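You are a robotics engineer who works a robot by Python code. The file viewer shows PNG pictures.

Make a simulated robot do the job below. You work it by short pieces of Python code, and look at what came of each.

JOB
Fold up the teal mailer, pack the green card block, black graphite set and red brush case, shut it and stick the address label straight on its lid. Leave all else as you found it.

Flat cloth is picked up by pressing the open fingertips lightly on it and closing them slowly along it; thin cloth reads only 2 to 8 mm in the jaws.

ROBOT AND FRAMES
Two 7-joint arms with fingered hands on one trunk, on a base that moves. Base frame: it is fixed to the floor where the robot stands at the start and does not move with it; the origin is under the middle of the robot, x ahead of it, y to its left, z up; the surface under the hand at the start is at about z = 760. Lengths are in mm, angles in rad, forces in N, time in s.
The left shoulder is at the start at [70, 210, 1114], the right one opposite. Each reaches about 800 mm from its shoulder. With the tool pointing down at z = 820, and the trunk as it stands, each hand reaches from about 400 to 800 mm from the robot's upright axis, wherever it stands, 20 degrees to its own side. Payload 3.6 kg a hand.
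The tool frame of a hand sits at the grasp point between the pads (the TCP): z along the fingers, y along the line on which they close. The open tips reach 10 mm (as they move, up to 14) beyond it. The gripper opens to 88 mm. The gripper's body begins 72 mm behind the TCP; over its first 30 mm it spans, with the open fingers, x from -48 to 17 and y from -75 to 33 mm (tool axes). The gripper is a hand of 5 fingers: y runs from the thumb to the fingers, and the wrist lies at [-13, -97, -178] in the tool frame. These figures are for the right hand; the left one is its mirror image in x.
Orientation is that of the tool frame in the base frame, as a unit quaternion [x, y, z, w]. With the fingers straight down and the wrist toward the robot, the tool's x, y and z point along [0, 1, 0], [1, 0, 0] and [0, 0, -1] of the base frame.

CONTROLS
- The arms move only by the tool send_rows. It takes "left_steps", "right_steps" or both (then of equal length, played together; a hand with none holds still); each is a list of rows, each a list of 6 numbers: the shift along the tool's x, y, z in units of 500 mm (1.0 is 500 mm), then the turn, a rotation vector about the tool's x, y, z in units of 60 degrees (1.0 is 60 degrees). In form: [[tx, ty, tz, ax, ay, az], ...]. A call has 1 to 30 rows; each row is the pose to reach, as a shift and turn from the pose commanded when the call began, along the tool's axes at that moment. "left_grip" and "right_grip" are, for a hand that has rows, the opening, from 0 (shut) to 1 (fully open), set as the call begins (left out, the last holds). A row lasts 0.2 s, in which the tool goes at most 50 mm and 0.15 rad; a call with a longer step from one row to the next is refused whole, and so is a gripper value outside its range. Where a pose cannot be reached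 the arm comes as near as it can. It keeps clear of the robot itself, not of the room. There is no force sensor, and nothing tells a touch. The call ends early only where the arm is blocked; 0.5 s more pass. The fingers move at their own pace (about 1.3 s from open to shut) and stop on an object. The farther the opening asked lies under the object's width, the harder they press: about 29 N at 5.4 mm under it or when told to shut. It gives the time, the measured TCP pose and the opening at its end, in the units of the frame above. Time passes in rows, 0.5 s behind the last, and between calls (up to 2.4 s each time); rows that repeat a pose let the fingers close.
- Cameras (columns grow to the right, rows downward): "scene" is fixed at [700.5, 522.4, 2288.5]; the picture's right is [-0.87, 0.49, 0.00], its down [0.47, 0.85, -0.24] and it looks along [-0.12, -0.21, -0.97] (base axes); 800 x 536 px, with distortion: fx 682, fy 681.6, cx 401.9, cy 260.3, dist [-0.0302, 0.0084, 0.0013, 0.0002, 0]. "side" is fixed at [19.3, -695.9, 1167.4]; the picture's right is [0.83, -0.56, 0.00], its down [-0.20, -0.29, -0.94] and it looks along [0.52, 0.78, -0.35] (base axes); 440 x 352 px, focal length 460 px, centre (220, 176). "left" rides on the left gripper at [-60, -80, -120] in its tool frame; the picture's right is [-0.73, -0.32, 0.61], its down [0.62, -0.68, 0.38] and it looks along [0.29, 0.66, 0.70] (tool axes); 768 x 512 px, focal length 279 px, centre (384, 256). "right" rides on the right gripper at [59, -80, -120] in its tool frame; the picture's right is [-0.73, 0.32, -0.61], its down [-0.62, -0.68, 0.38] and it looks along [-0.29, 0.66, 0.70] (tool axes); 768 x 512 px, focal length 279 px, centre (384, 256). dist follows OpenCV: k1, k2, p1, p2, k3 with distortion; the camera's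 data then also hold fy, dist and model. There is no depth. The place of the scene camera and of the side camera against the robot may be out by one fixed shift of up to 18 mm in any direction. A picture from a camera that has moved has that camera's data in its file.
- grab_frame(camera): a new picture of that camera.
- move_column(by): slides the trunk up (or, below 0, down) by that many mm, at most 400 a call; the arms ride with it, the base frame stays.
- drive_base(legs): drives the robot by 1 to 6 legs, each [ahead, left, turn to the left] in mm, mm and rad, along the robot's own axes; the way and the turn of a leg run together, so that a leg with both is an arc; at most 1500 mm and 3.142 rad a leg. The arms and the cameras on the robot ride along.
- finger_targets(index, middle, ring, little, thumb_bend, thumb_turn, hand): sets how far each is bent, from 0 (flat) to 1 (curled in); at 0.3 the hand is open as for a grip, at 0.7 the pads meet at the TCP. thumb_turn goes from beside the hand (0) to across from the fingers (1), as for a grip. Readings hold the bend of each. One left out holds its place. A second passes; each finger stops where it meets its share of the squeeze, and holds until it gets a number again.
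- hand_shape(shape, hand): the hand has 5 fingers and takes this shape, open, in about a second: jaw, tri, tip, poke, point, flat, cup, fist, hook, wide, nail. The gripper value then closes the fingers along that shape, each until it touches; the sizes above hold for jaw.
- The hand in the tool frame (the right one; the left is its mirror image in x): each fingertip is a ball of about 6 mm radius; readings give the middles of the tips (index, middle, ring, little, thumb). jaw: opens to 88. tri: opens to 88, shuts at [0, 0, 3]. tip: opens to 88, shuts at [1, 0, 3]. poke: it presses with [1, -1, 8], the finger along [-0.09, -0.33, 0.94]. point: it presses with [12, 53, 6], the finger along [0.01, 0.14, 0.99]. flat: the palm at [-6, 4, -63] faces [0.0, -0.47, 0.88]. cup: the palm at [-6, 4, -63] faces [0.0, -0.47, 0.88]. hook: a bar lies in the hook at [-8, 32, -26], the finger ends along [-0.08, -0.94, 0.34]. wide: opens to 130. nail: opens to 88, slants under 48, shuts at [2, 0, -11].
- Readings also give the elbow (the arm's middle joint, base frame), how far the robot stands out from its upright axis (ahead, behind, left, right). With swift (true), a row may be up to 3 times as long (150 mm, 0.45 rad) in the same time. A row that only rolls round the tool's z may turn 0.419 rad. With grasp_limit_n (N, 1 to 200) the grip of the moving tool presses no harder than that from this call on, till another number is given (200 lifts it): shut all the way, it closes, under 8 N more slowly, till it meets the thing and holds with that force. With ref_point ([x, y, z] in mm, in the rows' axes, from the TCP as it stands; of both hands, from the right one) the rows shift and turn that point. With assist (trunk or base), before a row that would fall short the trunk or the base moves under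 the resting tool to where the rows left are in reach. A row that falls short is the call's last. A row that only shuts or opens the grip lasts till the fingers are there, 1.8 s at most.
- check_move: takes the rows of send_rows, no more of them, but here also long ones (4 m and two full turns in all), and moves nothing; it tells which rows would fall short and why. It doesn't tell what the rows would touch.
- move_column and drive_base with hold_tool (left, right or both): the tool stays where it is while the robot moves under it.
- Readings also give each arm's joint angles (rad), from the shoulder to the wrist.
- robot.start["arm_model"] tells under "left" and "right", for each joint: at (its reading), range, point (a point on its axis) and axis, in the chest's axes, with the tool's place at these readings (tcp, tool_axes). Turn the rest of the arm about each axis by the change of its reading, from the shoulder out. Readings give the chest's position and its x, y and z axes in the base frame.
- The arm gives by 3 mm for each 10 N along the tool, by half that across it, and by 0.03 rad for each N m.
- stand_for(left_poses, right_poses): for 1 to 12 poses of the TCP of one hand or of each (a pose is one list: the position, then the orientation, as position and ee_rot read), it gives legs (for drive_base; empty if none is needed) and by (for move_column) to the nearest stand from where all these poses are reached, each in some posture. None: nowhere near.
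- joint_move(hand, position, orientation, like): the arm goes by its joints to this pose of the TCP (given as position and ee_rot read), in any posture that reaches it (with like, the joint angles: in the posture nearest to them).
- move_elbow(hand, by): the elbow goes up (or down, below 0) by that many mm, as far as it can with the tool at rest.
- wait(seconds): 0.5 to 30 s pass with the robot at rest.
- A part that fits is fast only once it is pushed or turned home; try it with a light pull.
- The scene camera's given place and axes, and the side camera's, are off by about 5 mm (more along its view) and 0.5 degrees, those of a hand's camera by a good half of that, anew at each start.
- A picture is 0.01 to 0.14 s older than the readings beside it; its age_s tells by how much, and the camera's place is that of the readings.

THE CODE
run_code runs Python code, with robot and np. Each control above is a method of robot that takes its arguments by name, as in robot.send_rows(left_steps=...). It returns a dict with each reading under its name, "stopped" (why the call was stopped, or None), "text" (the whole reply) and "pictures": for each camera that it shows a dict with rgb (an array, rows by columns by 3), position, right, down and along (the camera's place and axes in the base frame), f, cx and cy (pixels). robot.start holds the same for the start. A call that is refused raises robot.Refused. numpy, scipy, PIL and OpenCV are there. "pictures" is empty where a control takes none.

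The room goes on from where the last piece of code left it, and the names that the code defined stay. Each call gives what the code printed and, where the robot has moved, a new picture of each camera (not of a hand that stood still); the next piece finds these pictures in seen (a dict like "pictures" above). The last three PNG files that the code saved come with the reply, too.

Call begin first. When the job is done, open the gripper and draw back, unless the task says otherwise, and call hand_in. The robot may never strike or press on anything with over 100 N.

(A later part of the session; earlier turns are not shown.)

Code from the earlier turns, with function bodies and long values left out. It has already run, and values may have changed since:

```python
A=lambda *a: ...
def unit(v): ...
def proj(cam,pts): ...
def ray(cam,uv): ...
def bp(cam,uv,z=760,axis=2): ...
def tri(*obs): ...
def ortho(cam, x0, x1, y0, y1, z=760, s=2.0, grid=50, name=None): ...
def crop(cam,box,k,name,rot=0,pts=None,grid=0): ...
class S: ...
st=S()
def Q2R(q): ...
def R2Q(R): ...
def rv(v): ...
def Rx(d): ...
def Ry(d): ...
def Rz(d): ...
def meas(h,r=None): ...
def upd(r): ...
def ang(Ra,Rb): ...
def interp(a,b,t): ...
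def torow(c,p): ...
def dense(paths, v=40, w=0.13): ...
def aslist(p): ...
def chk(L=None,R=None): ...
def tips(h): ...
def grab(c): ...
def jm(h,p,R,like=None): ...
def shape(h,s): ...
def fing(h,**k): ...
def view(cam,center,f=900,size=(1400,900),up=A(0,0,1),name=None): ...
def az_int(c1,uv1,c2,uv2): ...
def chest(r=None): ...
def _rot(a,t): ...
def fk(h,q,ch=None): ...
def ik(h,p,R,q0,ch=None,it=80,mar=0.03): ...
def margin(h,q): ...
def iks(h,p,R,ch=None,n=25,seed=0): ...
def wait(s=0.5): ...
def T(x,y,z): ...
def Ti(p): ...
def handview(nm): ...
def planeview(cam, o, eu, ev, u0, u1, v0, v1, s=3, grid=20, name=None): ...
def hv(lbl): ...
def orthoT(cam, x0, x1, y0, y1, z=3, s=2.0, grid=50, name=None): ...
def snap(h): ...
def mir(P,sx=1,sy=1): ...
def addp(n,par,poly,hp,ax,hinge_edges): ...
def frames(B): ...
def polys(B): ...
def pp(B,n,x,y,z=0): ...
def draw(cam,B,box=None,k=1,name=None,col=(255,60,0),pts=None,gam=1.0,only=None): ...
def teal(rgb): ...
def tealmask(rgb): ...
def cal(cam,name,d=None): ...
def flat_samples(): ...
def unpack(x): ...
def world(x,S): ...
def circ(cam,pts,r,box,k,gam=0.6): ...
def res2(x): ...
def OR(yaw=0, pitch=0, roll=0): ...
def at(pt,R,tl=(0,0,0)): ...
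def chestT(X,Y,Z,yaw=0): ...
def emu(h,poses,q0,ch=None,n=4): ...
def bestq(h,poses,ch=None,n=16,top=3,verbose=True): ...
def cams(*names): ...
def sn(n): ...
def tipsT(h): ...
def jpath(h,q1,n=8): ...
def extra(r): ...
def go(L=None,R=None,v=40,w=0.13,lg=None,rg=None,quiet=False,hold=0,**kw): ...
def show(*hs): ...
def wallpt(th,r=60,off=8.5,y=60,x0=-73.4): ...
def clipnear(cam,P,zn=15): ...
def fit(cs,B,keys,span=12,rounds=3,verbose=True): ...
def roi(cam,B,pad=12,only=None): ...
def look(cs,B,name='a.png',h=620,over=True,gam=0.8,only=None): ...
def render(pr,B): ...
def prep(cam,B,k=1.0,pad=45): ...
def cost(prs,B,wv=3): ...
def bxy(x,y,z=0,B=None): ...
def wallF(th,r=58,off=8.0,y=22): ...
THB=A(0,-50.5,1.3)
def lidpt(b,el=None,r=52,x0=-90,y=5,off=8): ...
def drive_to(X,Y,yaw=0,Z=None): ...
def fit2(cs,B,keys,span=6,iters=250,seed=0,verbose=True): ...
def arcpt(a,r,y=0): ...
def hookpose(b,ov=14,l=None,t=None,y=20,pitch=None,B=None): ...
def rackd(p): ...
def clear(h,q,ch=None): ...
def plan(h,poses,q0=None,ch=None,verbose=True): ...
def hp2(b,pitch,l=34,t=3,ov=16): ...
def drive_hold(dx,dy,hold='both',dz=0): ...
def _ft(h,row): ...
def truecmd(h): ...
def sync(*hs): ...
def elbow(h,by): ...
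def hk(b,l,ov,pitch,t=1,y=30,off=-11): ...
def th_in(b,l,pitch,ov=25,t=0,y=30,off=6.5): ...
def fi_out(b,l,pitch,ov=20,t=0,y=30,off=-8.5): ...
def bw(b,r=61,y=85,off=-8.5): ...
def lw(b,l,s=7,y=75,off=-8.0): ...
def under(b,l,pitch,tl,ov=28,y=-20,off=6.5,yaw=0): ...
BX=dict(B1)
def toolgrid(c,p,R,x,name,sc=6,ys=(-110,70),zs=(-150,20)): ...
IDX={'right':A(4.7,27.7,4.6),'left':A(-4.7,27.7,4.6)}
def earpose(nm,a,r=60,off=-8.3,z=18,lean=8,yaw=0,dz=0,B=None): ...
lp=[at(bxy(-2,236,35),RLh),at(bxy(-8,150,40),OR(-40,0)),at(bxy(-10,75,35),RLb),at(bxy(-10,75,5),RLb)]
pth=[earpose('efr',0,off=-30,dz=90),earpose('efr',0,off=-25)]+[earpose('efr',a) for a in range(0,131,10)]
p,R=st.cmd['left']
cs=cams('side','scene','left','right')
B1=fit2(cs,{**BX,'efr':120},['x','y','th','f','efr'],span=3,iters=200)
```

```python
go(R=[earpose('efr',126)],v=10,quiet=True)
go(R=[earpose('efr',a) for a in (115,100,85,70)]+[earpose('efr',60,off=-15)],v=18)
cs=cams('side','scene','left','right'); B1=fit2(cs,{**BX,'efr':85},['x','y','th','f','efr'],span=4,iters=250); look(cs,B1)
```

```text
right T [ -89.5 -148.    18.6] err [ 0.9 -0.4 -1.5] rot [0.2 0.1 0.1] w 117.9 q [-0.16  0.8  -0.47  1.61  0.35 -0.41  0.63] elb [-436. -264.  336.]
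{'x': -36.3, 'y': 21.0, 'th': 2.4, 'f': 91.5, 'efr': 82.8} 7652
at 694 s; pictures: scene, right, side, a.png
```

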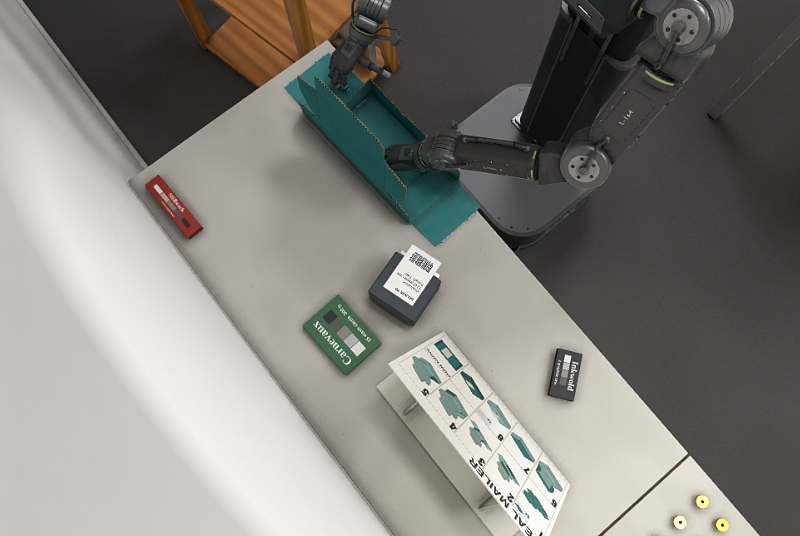

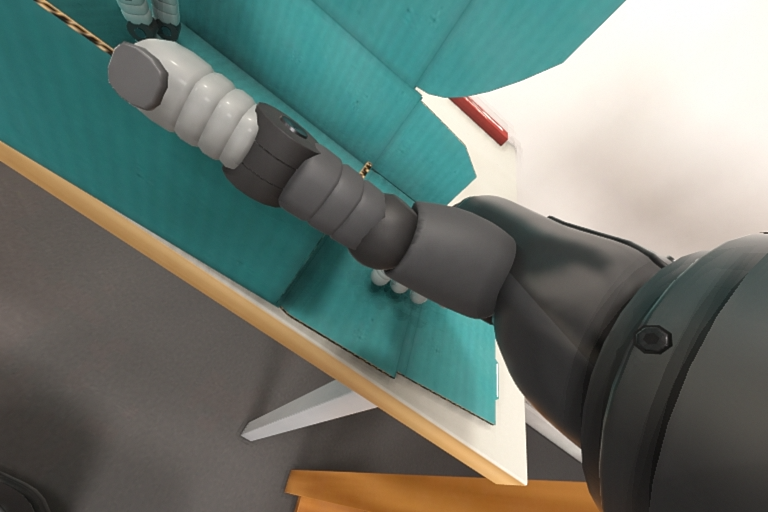

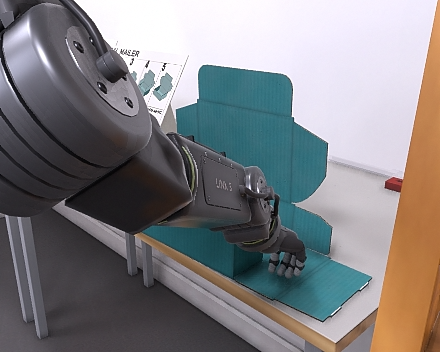

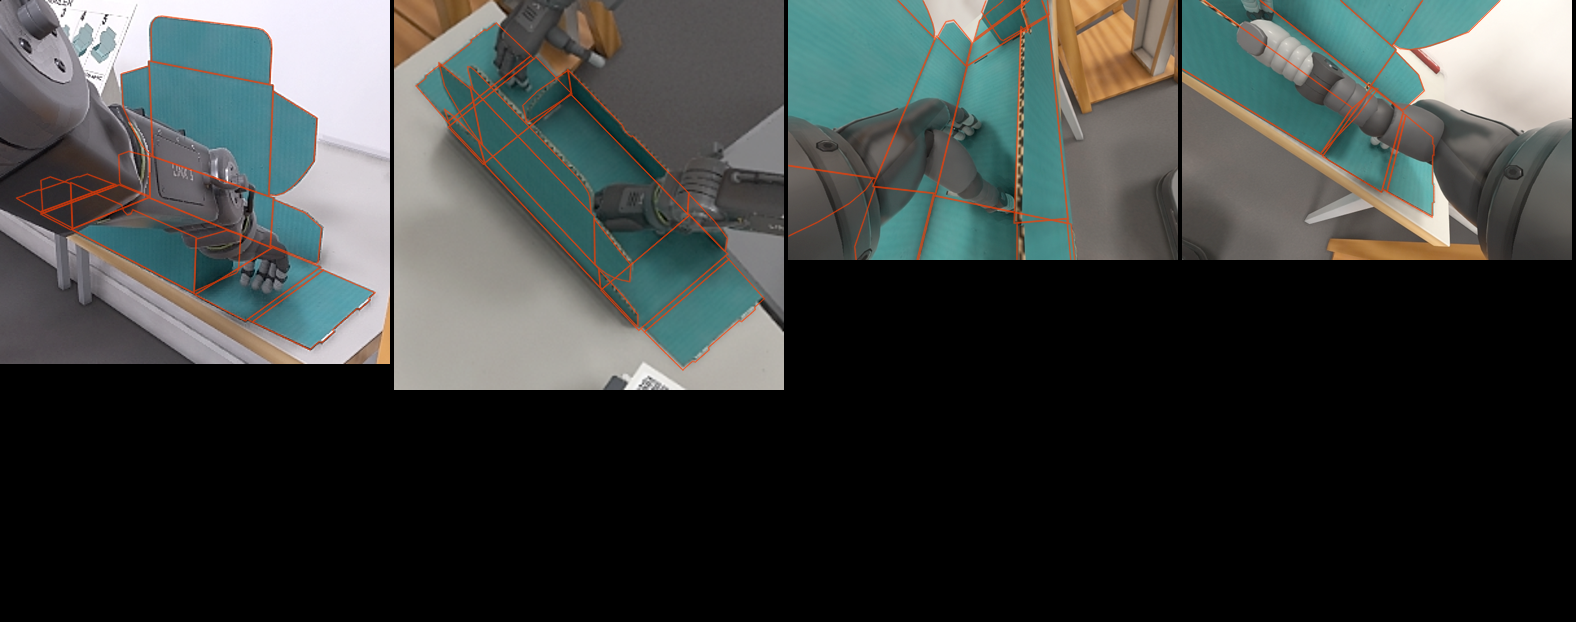

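```python
for k_ in ('x','y','th'): BX[k_]=B1[k_]
go(R=[earpose('efr',a) for a in (75,90,105,120,128,134)],v=14,quiet=True)
cs=cams('side','scene','left','right'); B2=fit2(cs,{**BX,'efr':133},['x','y','th','f','efr'],span=3,iters=150)
go(R=[earpose('efr',a) for a in (120,105,90,75)]+[earpose('efr',65,off=-15)],v=18)
cs=cams('side','scene','left','right'); B1=fit2(cs,{**BX,'efr':88},['x','y','th','f','efr'],span=3,iters=200); look(cs,B1)
```

```text
{'x': -37.2, 'y': 20.5, 'th': 2.5, 'f': 92.2, 'efr': 127.0} 7878
right T [ -85.6 -143.5   20.5] err [ 1.3 -0.7  0.2] rot [ 0.1 -0.   0. ] w 117.9 q [-0.14  0.79 -0.47  1.61  0.36 -0.45  0.62] elb [-434. -261.  334.]
{'x': -37.1, 'y': 20.6, 'th': 2.6, 'f': 93.2, 'efr': 95.2} 7541
at 703 s; pictures: scene, right, side, a.png
```

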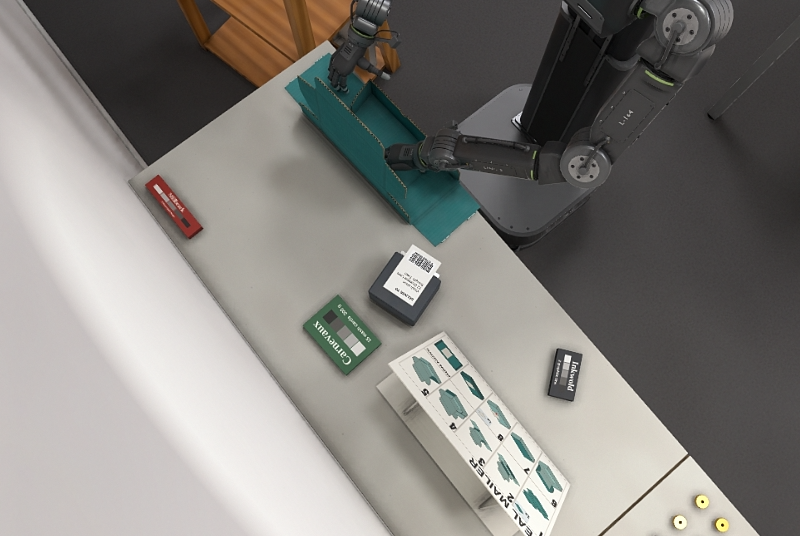

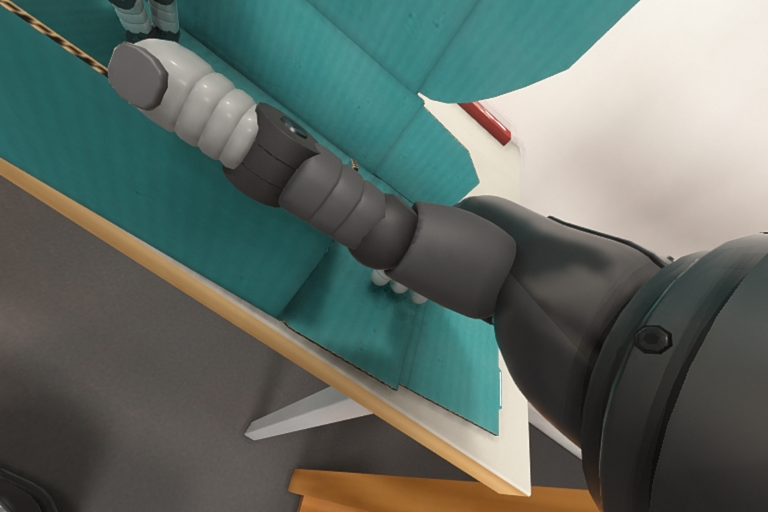

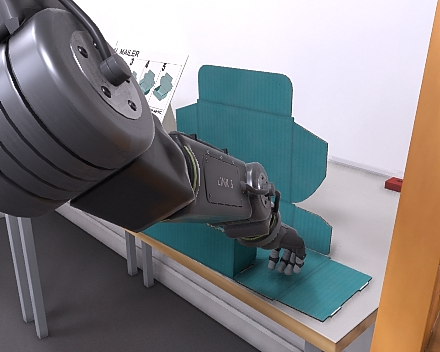

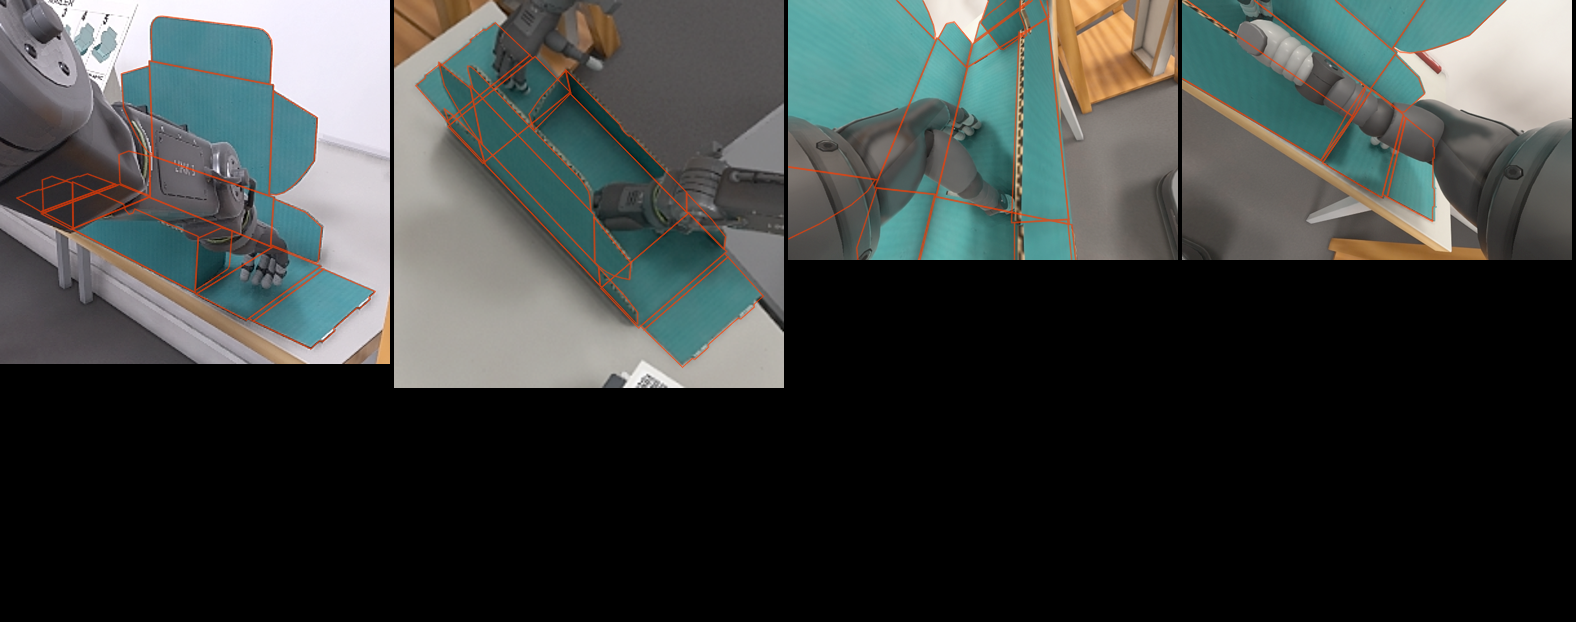

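```python
for k_ in ('x','y','th','f','efr'): BX[k_]=B1[k_]
I=IDX['right']
ap=[at(bxy(0,-215,24),OR(BX['th'],0),I), at(bxy(70,-222,24),OR(BX['th'],-4),I), earpose('ebr',0,r=100,off=-20,dz=4), earpose('ebr',0,r=64,off=-16)]
sw=[earpose('ebr',a,r=62 if a<40 else 60) for a in range(0,121,10)]
plan('right',ap+sw)
go(R=ap,v=25)
cs=cams('side','scene','left','right'); look(cs,BX)
```

```text
right err 0.0/0.0 margins [1.19 1.05 1.73 0.98 2.01 0.72 2.3 ] rack 42 end q [ 0.05  0.64 -0.61  1.53  0.23 -0.56  0.71] elb [-391. -225.  308.]
right T [  37.6 -163.8   26.9] err [-0.4 -1.5  0.5] rot [-0.3 -0.2 -0.2] w 117.9 q [ 0.46  0.66 -0.79  1.13  0.69 -0.7   0.32] elb [-296. -226.  344.]
at 708 s; pictures: scene, right, side, a.png
```

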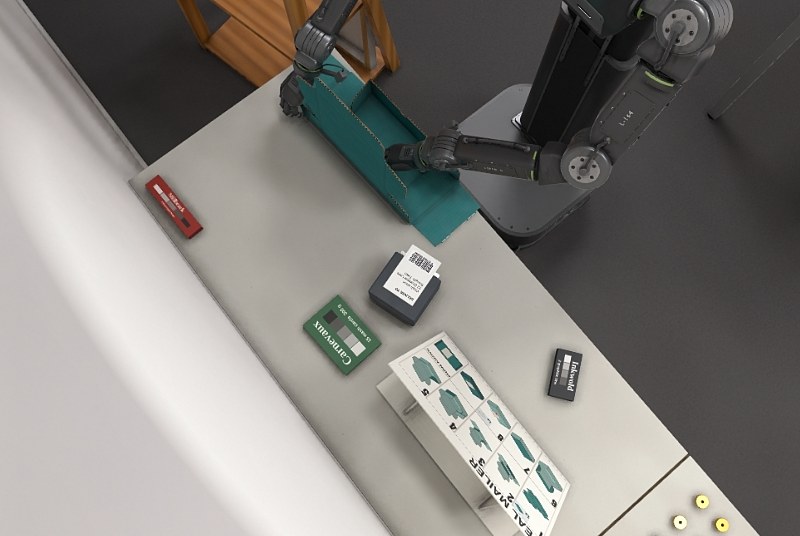

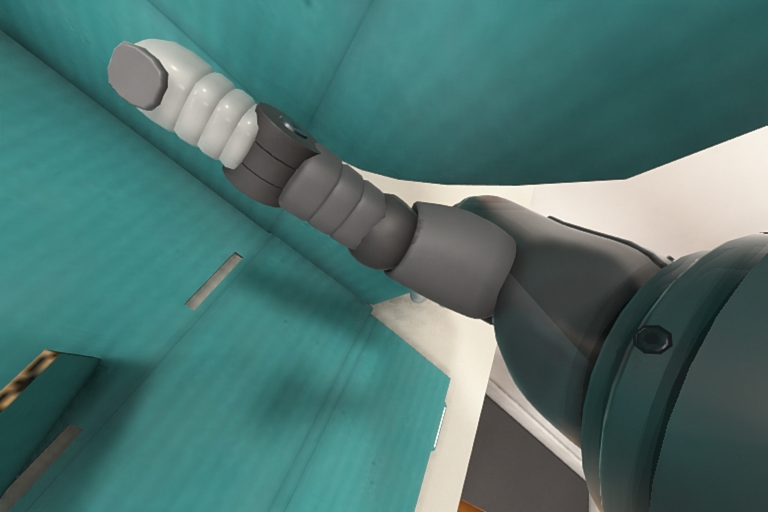

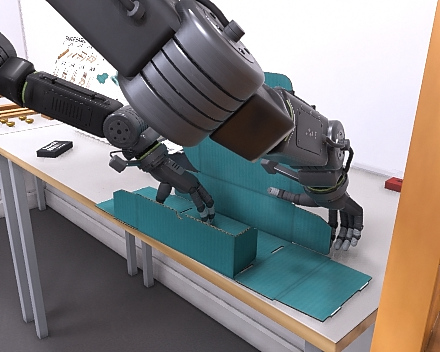

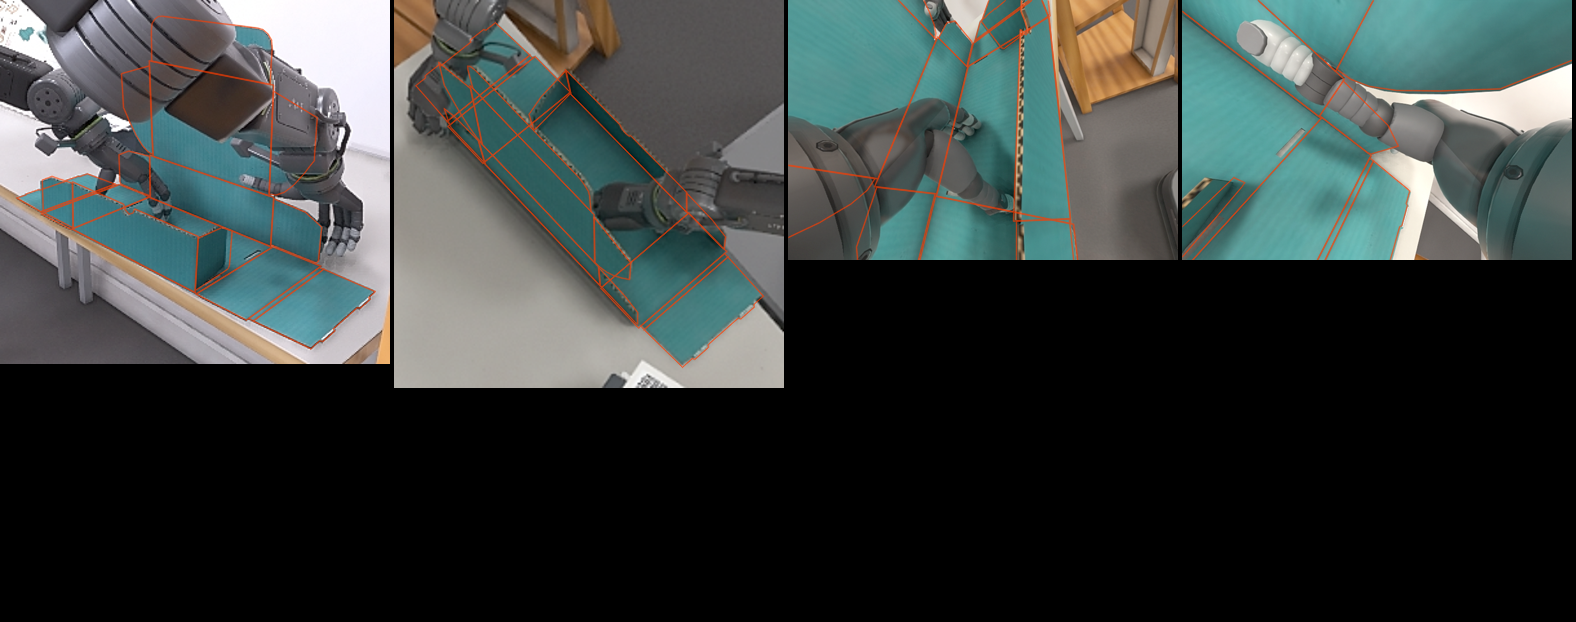

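```python
go(R=sw[:8],v=14)
cs=cams('side','scene','left','right'); B1=fit2(cs,{**BX,'ebr':68},['x','y','th','b','ebr'],span=3,iters=200); look(cs,B1)
```

```text
right T [ -32.6 -132.9   23.2] err [ 1.2 -2.4 -0.1] rot [0.1 0.2 0.1] w 118.6 q [ 0.17  0.78 -0.68  1.45  0.6  -0.57  0.51] elb [-367. -255.  337.]
{'x': -37.5, 'y': 20.3, 'th': 2.8, 'b': 94.8, 'ebr': 67.1} 10753
at 713 s; pictures: scene, right, side, a.png
```

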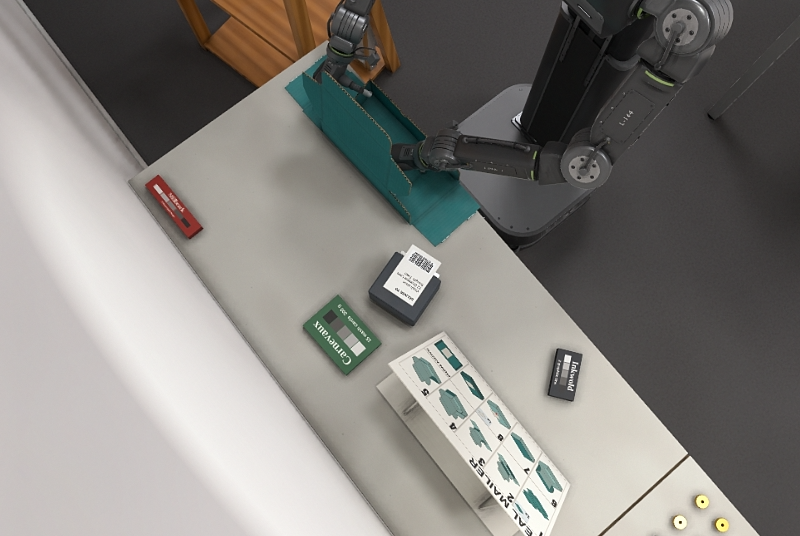

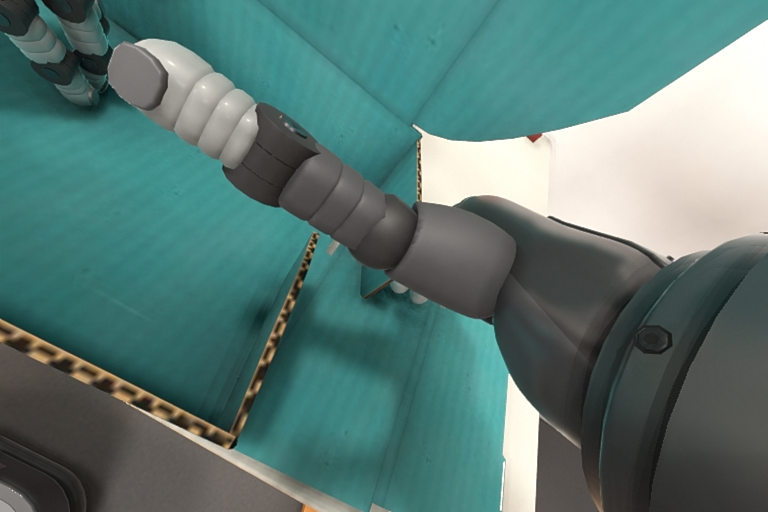

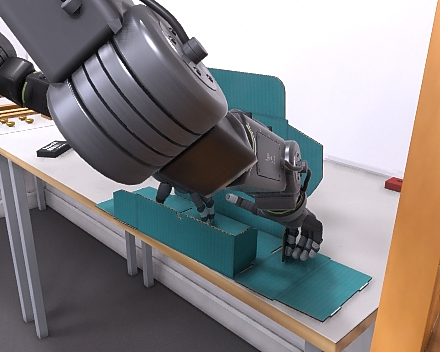

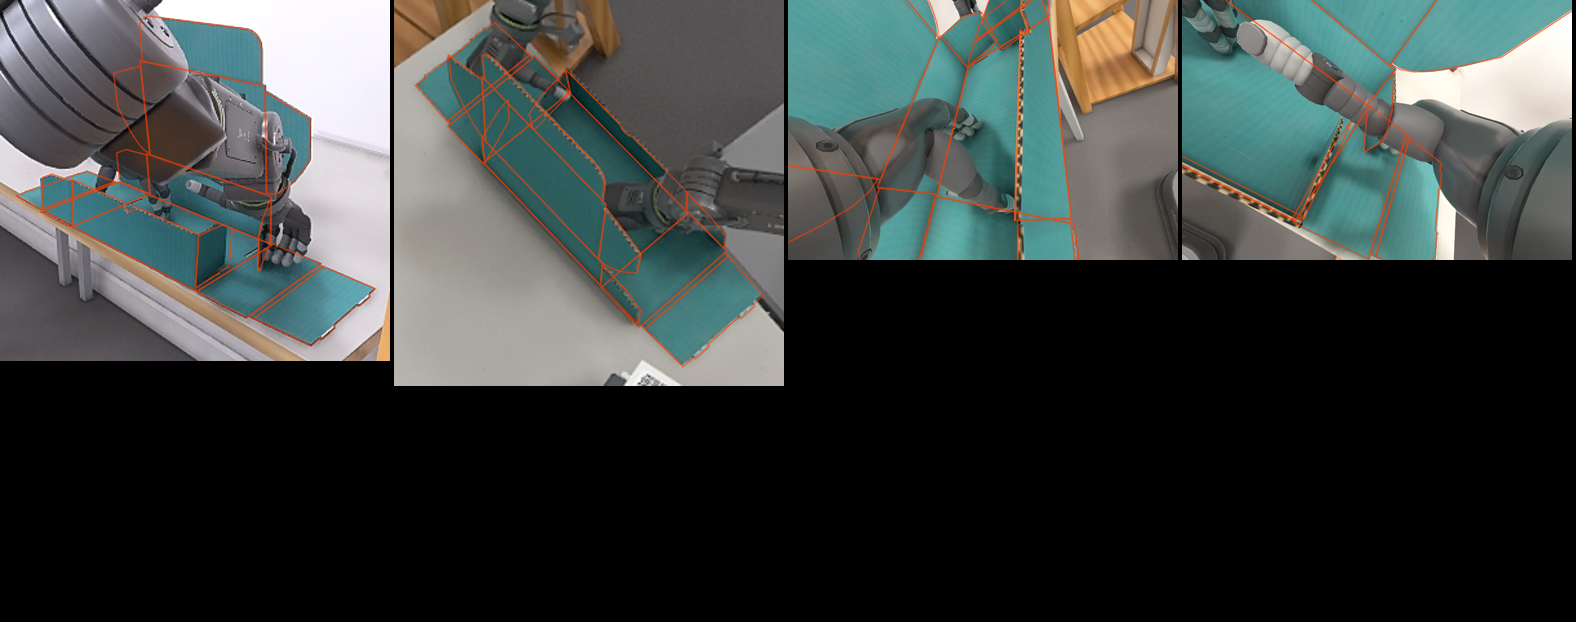

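```python
for k_ in ('x','y','th'): BX[k_]=B1[k_]
go(R=[earpose('ebr',a) for a in (80,90,100,110,120,126,131)],v=14)
cs=cams('side','scene','left','right'); B2=fit2(cs,{**BX,'ebr':130},['x','y','th','b','ebr'],span=3,iters=150); look(cs,B2,'b.png')
go(R=[earpose('ebr',a) for a in (120,105,90,75)]+[earpose('ebr',65,off=-15)],v=18)
cs=cams('side','scene','left','right'); B1=fit2(cs,{**BX,'ebr':88},['x','y','th','b','f','ebr','efr'],span=3,iters=300); look(cs,B1)
```

```text
right T [-34.6 -69.6  18.7] err [-0.3 -0.5 -0.8] rot [ 0.1  0.  -0.2] w 118.0 q [ 0.02  0.58 -0.55  1.54  0.17 -0.57  0.67] elb [-393. -206.  295.]
{'x': -36.6, 'y': 19.6, 'th': 2.7, 'b': 94.8, 'ebr': 136.6} 7620
right T [ -26.7 -143.3   22.9] err [ 0.8 -2.1 -0.7] rot [ 0.4 -0.  -0.2] w 117.9 q [ 0.21  0.8  -0.73  1.41  0.66 -0.55  0.49] elb [-357. -262.  342.]
{'x': -36.8, 'y': 20.3, 'th': 2.6, 'b': 94.9, 'f': 92.2, 'ebr': 89.7, 'efr': 93.4} 10499
at 721 s; pictures: scene, right, side, b.png, a.png
```

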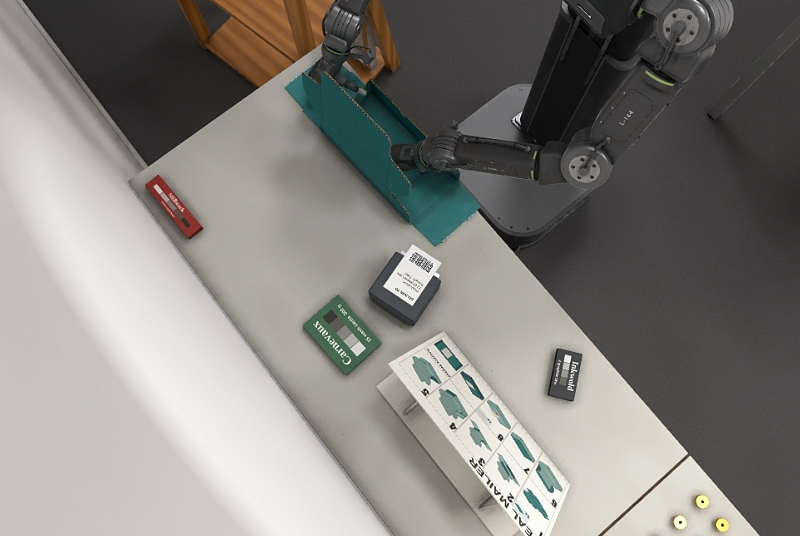

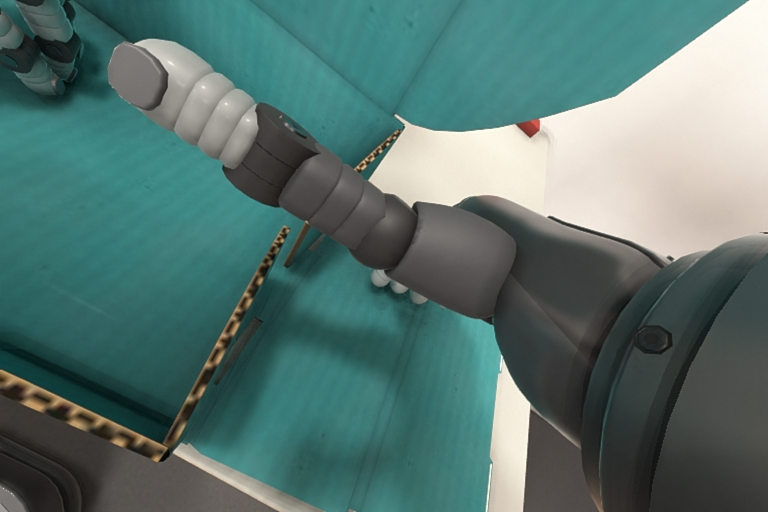

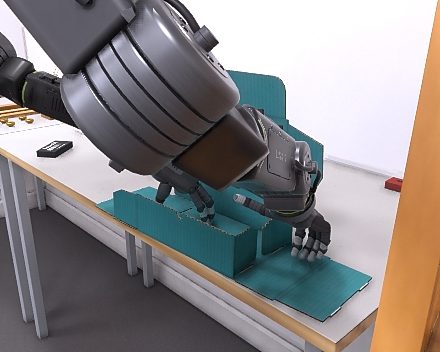

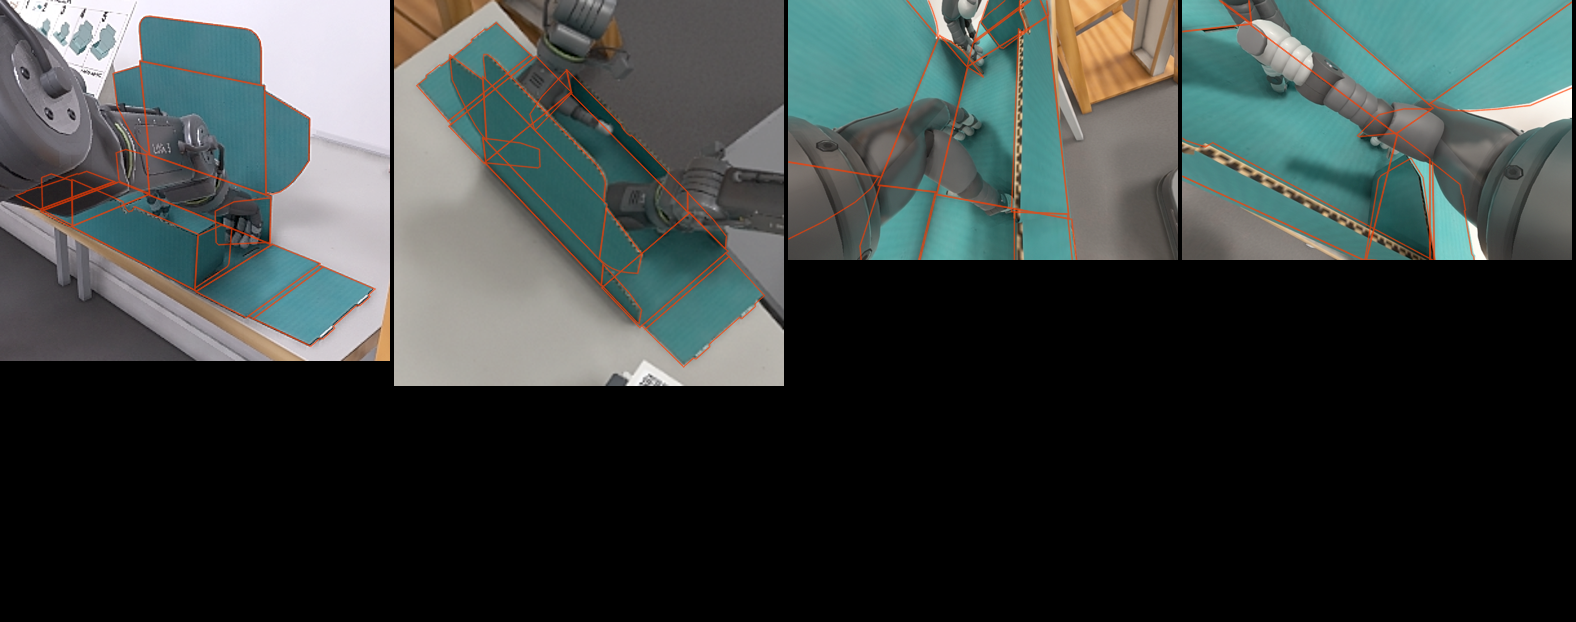

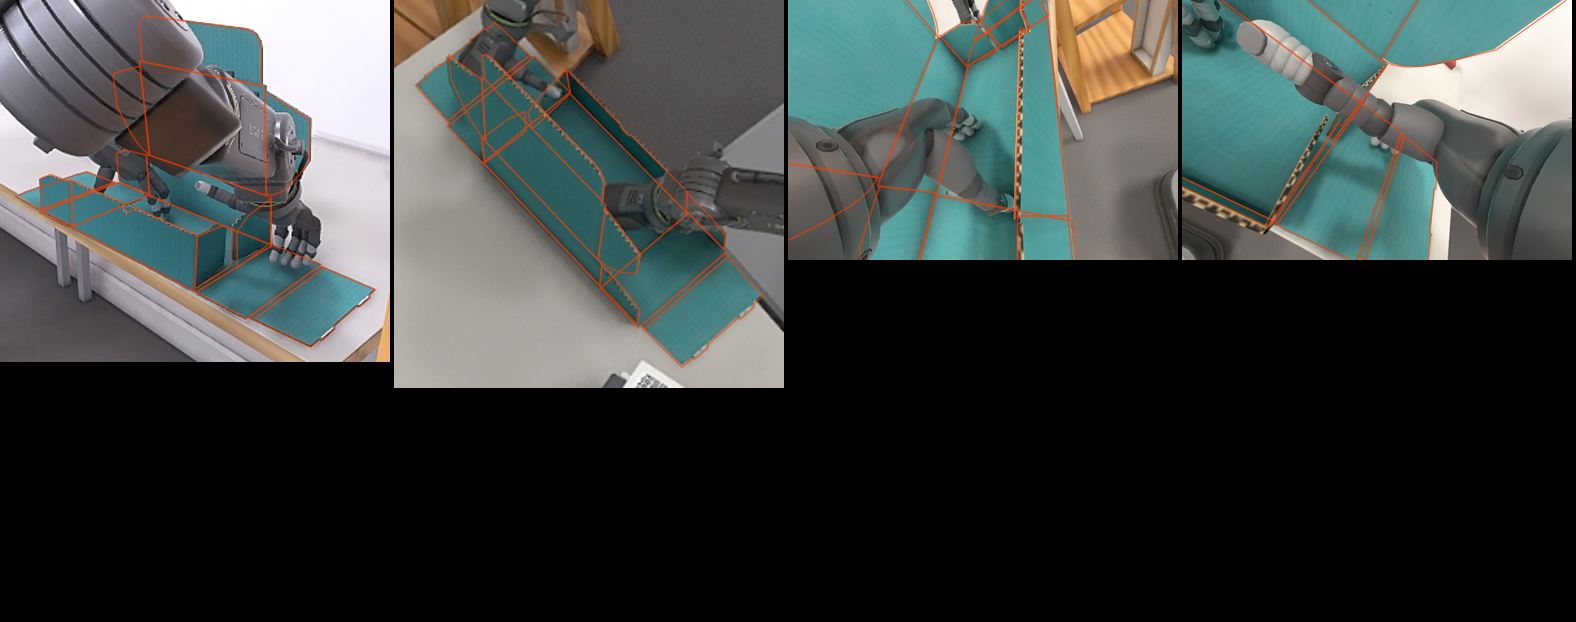

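```python
BX.update({k_:B1[k_] for k_ in ('x','y','th','b','f','ebr','efr')})
go(R=[at(bxy(10,-160,40),OR(2,0),I),at(bxy(-10,-160,130),OR(2,0),I)],v=30)
shape('right','jaw'); 
RRb=OR(15,-6); RLb2=OR(-15,-6)
rp=[at(bxy(-55,-88,130),RRb,THB),at(bxy(-55,-88,13),RRb,THB)]
plan('right',rp)
p,R=st.cmd['left']
lp=[(p+A(0,0,20),R),at(bxy(-55,105,22),RLb2,THB),at(bxy(-55,105,13),RLb2,THB)]
plan('left',lp)
go(L=lp[:2],R=[rp[0]],v=25)
cs=cams('side','scene','left','right'); B1=fit2(cs,BX,['x','y','th','b','l','f','ebr','efr'],span=2,iters=350); look(cs,B1)
```

```text
right T [ -65.3 -148.2  133.4] err [ 1.7 -2.6 -1.2] rot [-0.  -0.2 -0.1] w 117.9 q [-0.03  1.01 -0.49  1.97  0.39 -0.86  0.77] elb [-408. -304.  384.]
right err 0.0/0.0 margins [1.28 1.03 1.77 0.58 2.35 0.37 2.37] rack 64 end q [ 0.24  0.63 -0.79  1.46  0.41 -0.73  0.43] elb [-347. -218.  312.]
left err 0.0/0.0 margins [1.5  0.44 1.32 1.16 2.29 0.42 2.22] rack 999 end q [ 0.35  0.04 -0.98  1.2  -0.06 -0.96  0.78] elb [-304.  354.  279.]
left T [-47.6 109.9  18.5] err [0.4 0.2 0.5] rot [ 0.2 -0.3 -0.3] w 80.6 q [ 0.33  0.05 -0.97  1.26 -0.07 -1.    0.76] elb [-308.  362.  275.]
right T [-40.1 -59.3 125.1] err [-1.  -2.2 -0.9] rot [-0.  -0.2 -0.2] w 81.6 q [ 0.24  0.8  -0.69  1.89  0.5  -1.04  0.51] elb [-351. -262.  347.]
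{'x': -36.8, 'y': 19.9, 'th': 2.4, 'b': 94.2, 'l': 2.6, 'f': 90.6, 'ebr': 93.3, 'efr': 93.3} 7520
at 729 s; pictures: scene, right, left, side, a.png
```

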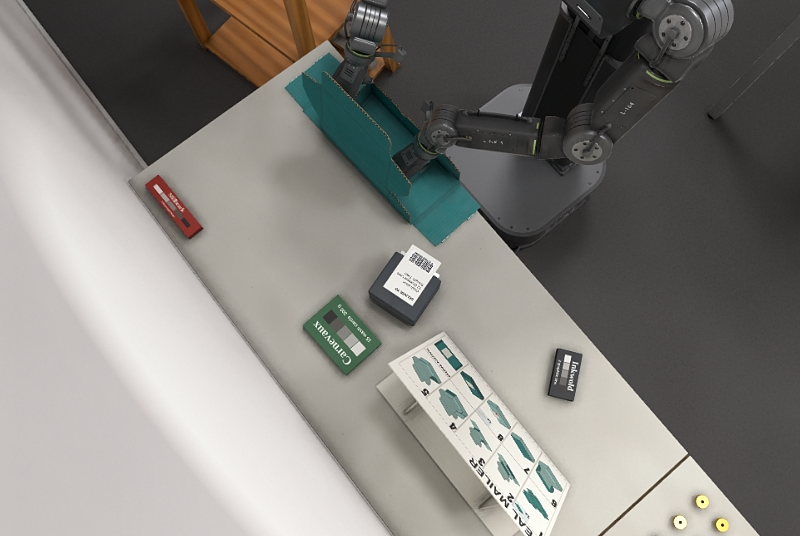

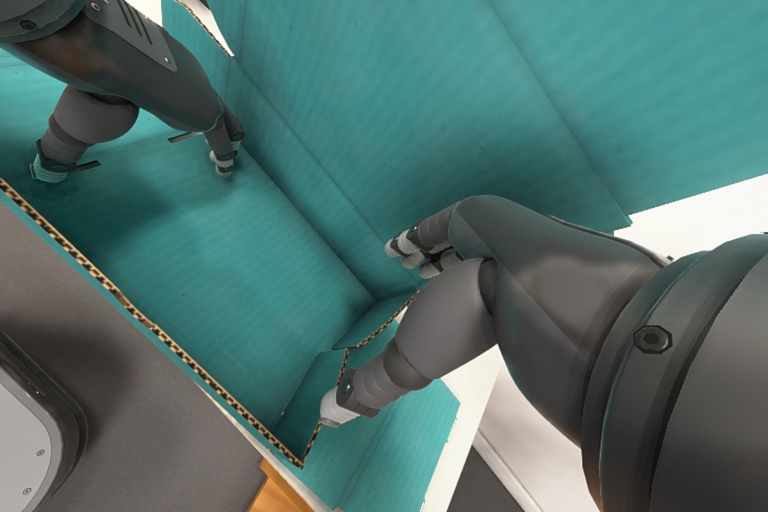

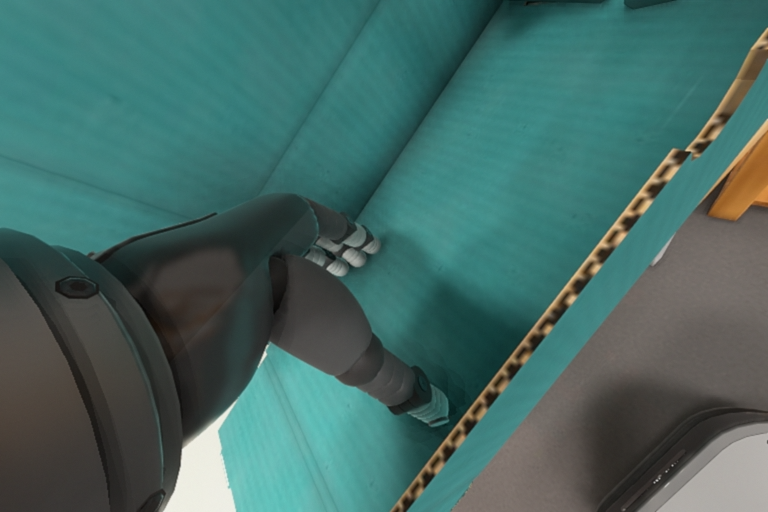

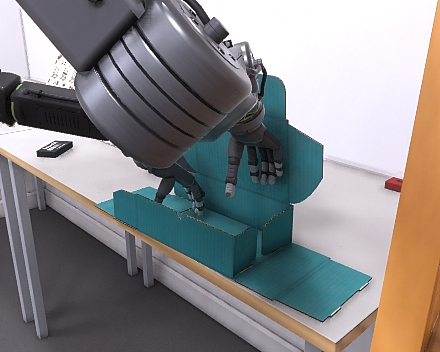

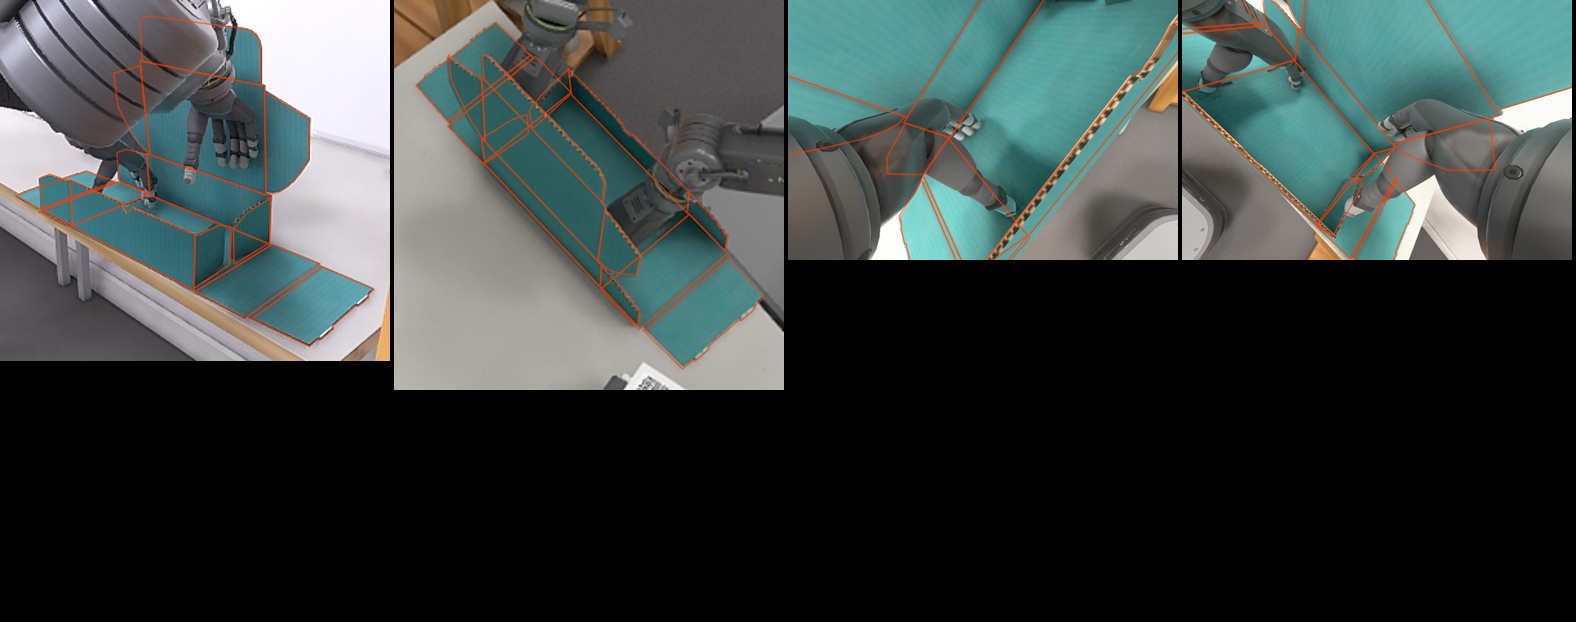

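```python
BX.update({k_:B1[k_] for k_ in ('x','y','th','b','l','f','ebr','efr')})
go(R=[at(bxy(-57,-78,110),RRb,THB),at(bxy(-57,-78,24),RRb,THB)],L=[at(bxy(-57,105,24),RLb2,THB)],v=25,quiet=True)
Bt={**BX,'x':-62,'th':2.0}
go(L=[at(bxy(-69,105,24),RLb2,THB),at(bxy(-69,105,24,Bt),RLb2,THB)],R=[at(bxy(-69,-78,24),RRb,THB),at(bxy(-69,-78,24,Bt),RRb,THB)],v=8)
cs=cams('side','scene','left','right'); B1=fit2(cs,Bt,['x','y','th','b','f'],span=3,iters=250); look(cs,B1)
```

```text
left T [-83.7 110.   20. ] err [ 2.3  0.5 -0. ] rot [ 0.3 -0.1 -0.2] w 80.7 q [ 0.26  0.09 -1.    1.39 -0.12 -1.06  0.82] elb [-328.  371.  266.]
right T [-81.3 -47.6  20.6] err [-1.7 -0.2  0.6] rot [ 0.1 -0.1 -0.2] w 81.7 q [ 0.1   0.69 -0.76  1.67  0.3  -0.79  0.55] elb [-380. -234.  313.]
{'x': -61.2, 'y': 19.2, 'th': 1.3, 'b': 94.9, 'f': 91.2} 6718
at 735 s; pictures: scene, right, left, side, a.png
```

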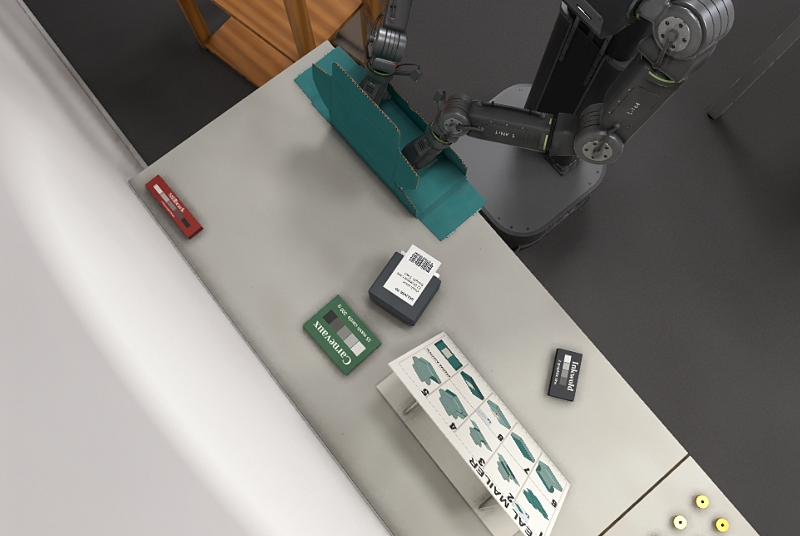

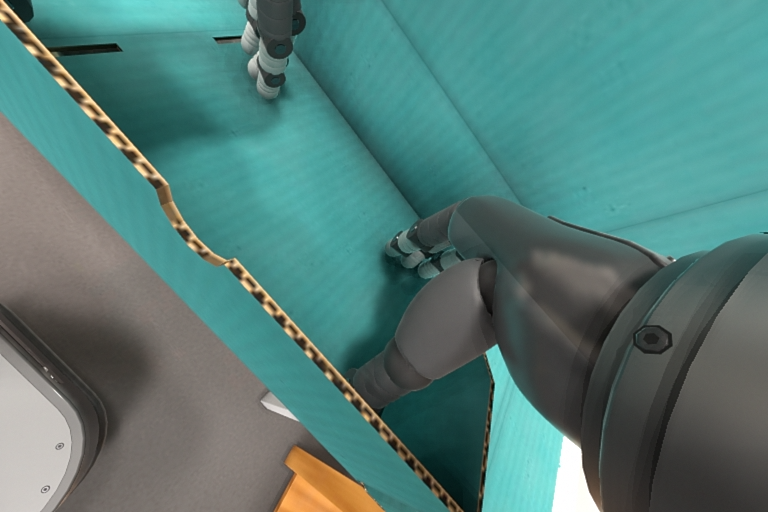

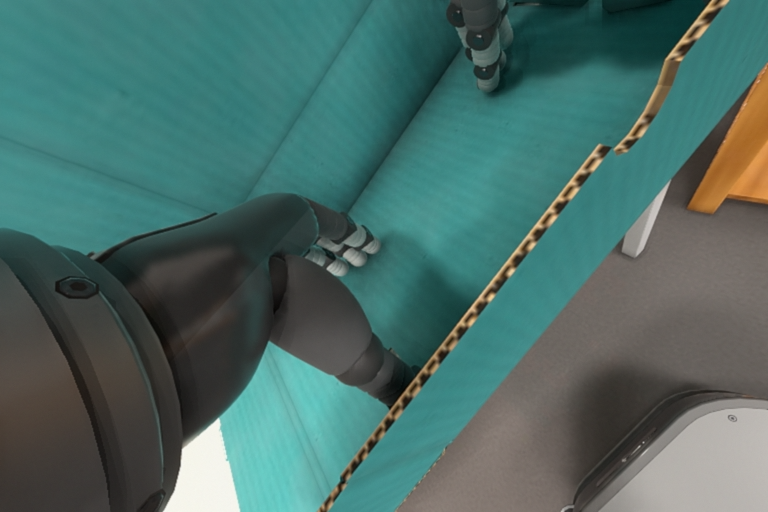

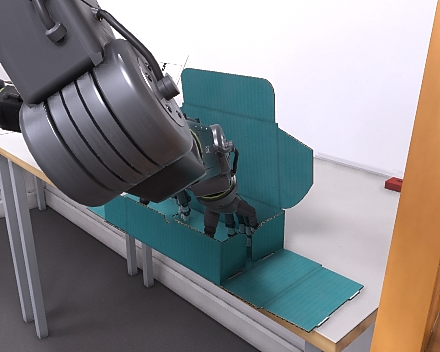

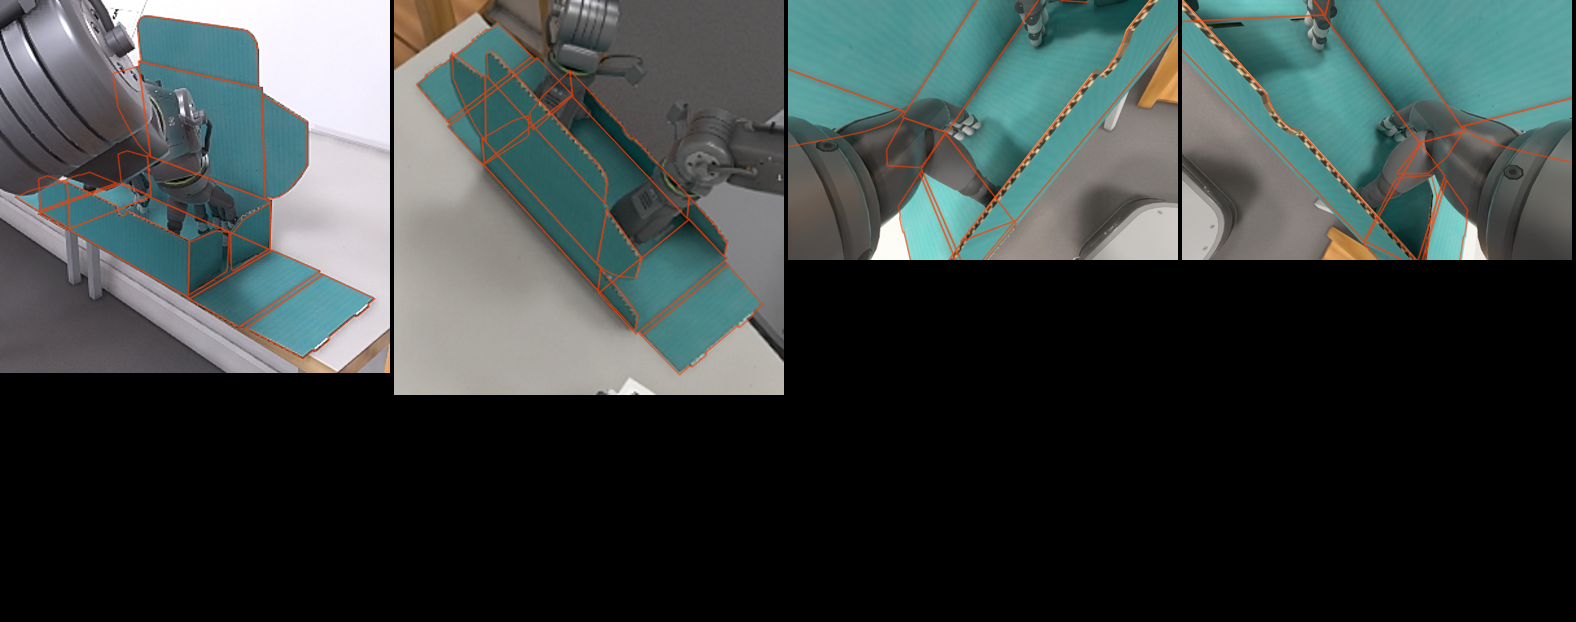

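```python
BX.update({k_:B1[k_] for k_ in ('x','y','th','b','f')})
IL=IDX['left']
RRp=OR(15,0)
go(R=[at(bxy(-1,-60,22),RRp)],L=[at(bxy(-58,110,30),RLb2,THB)],v=15,quiet=True)
go(R=[at(bxy(-1,-60,3.5),RRp)],v=8)
go(L=[at(bxy(-30,170,120),OR(0,0)),at(bxy(-30,200,130),OR(0,0))],v=30)
fing('left',index=.5,middle=.5,ring=.5,little=.5,thumb_bend=0,thumb_turn=0); wait(1.5)
print(st.last['left_fingertips'])
ap=[at(bxy(0,205,30),OR(BX['th'],0),IL), at(bxy(62,205,24),OR(BX['th'],-4),IL), earpose('ebl',0,r=86,off=-15,dz=4), earpose('ebl',0,r=64,off=-14)]
sw=[earpose('ebl',a,r=62 if a<40 else 60) for a in range(0,121,10)]
plan('left',ap+sw)
for ps in ap: print(Ti(ps[0]+ps[1]@A(44,36,-11)),Ti(ps[0]+ps[1]@A(46,30,-60)))
go(L=ap[:2],v=25)
cs=cams('side','scene','left','right'); look(cs,BX)
```

```text
right T [-62.1 -39.8  10.4] err [-1.2  1.   6.9] rot [ 0.2 -1.4  0. ] w 80.1 q [ 0.08  0.63 -0.73  1.57  0.18 -0.63  0.57] elb [-383. -221.  302.]
left T [-95.7 219.9 126.5] err [-0.   1.4 -3.5] rot [-0.  -0.2  0.3] w 80.7 q [ 0.1   0.37 -0.83  2.   -0.18 -1.38  0.92] elb [-371.  457.  267.]
[[-4.8, 27.8, 3.5], [9.1, 28.3, 2.3], [23.0, 29.3, -0.1], [34.4, 30.0, -10.1], [-89.4, -36.4, -73.1]]
left err 0.0/0.0 margins [1.22 0.47 1.67 0.66 2.42 0.18 1.83] rack 999 end q [ 0.14  0.06 -0.9   1.38 -0.44 -0.94  1.17] elb [-365.  365.  259.]
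[-58.59 273.04  45.6 ] [-64.63 274.91  94.6 ]
[  4.47 274.45  38.98] [  1.86 276.39  88.28]
[ 36.02 273.65  36.29] [ 36.85 275.67  85.65]
[ 35.5  251.63  32.29] [ 36.34 253.65  81.65]
left T [-30.3 226.3  31.2] err [ 0.9 -3.3  0.7] rot [-0.  -0.  -0.2] w 117.7 q [ 0.26  0.27 -0.83  1.47 -0.08 -1.07  0.93] elb [-325.  432.  276.]
at 748 s; pictures: scene, right, left, side, a.png
```

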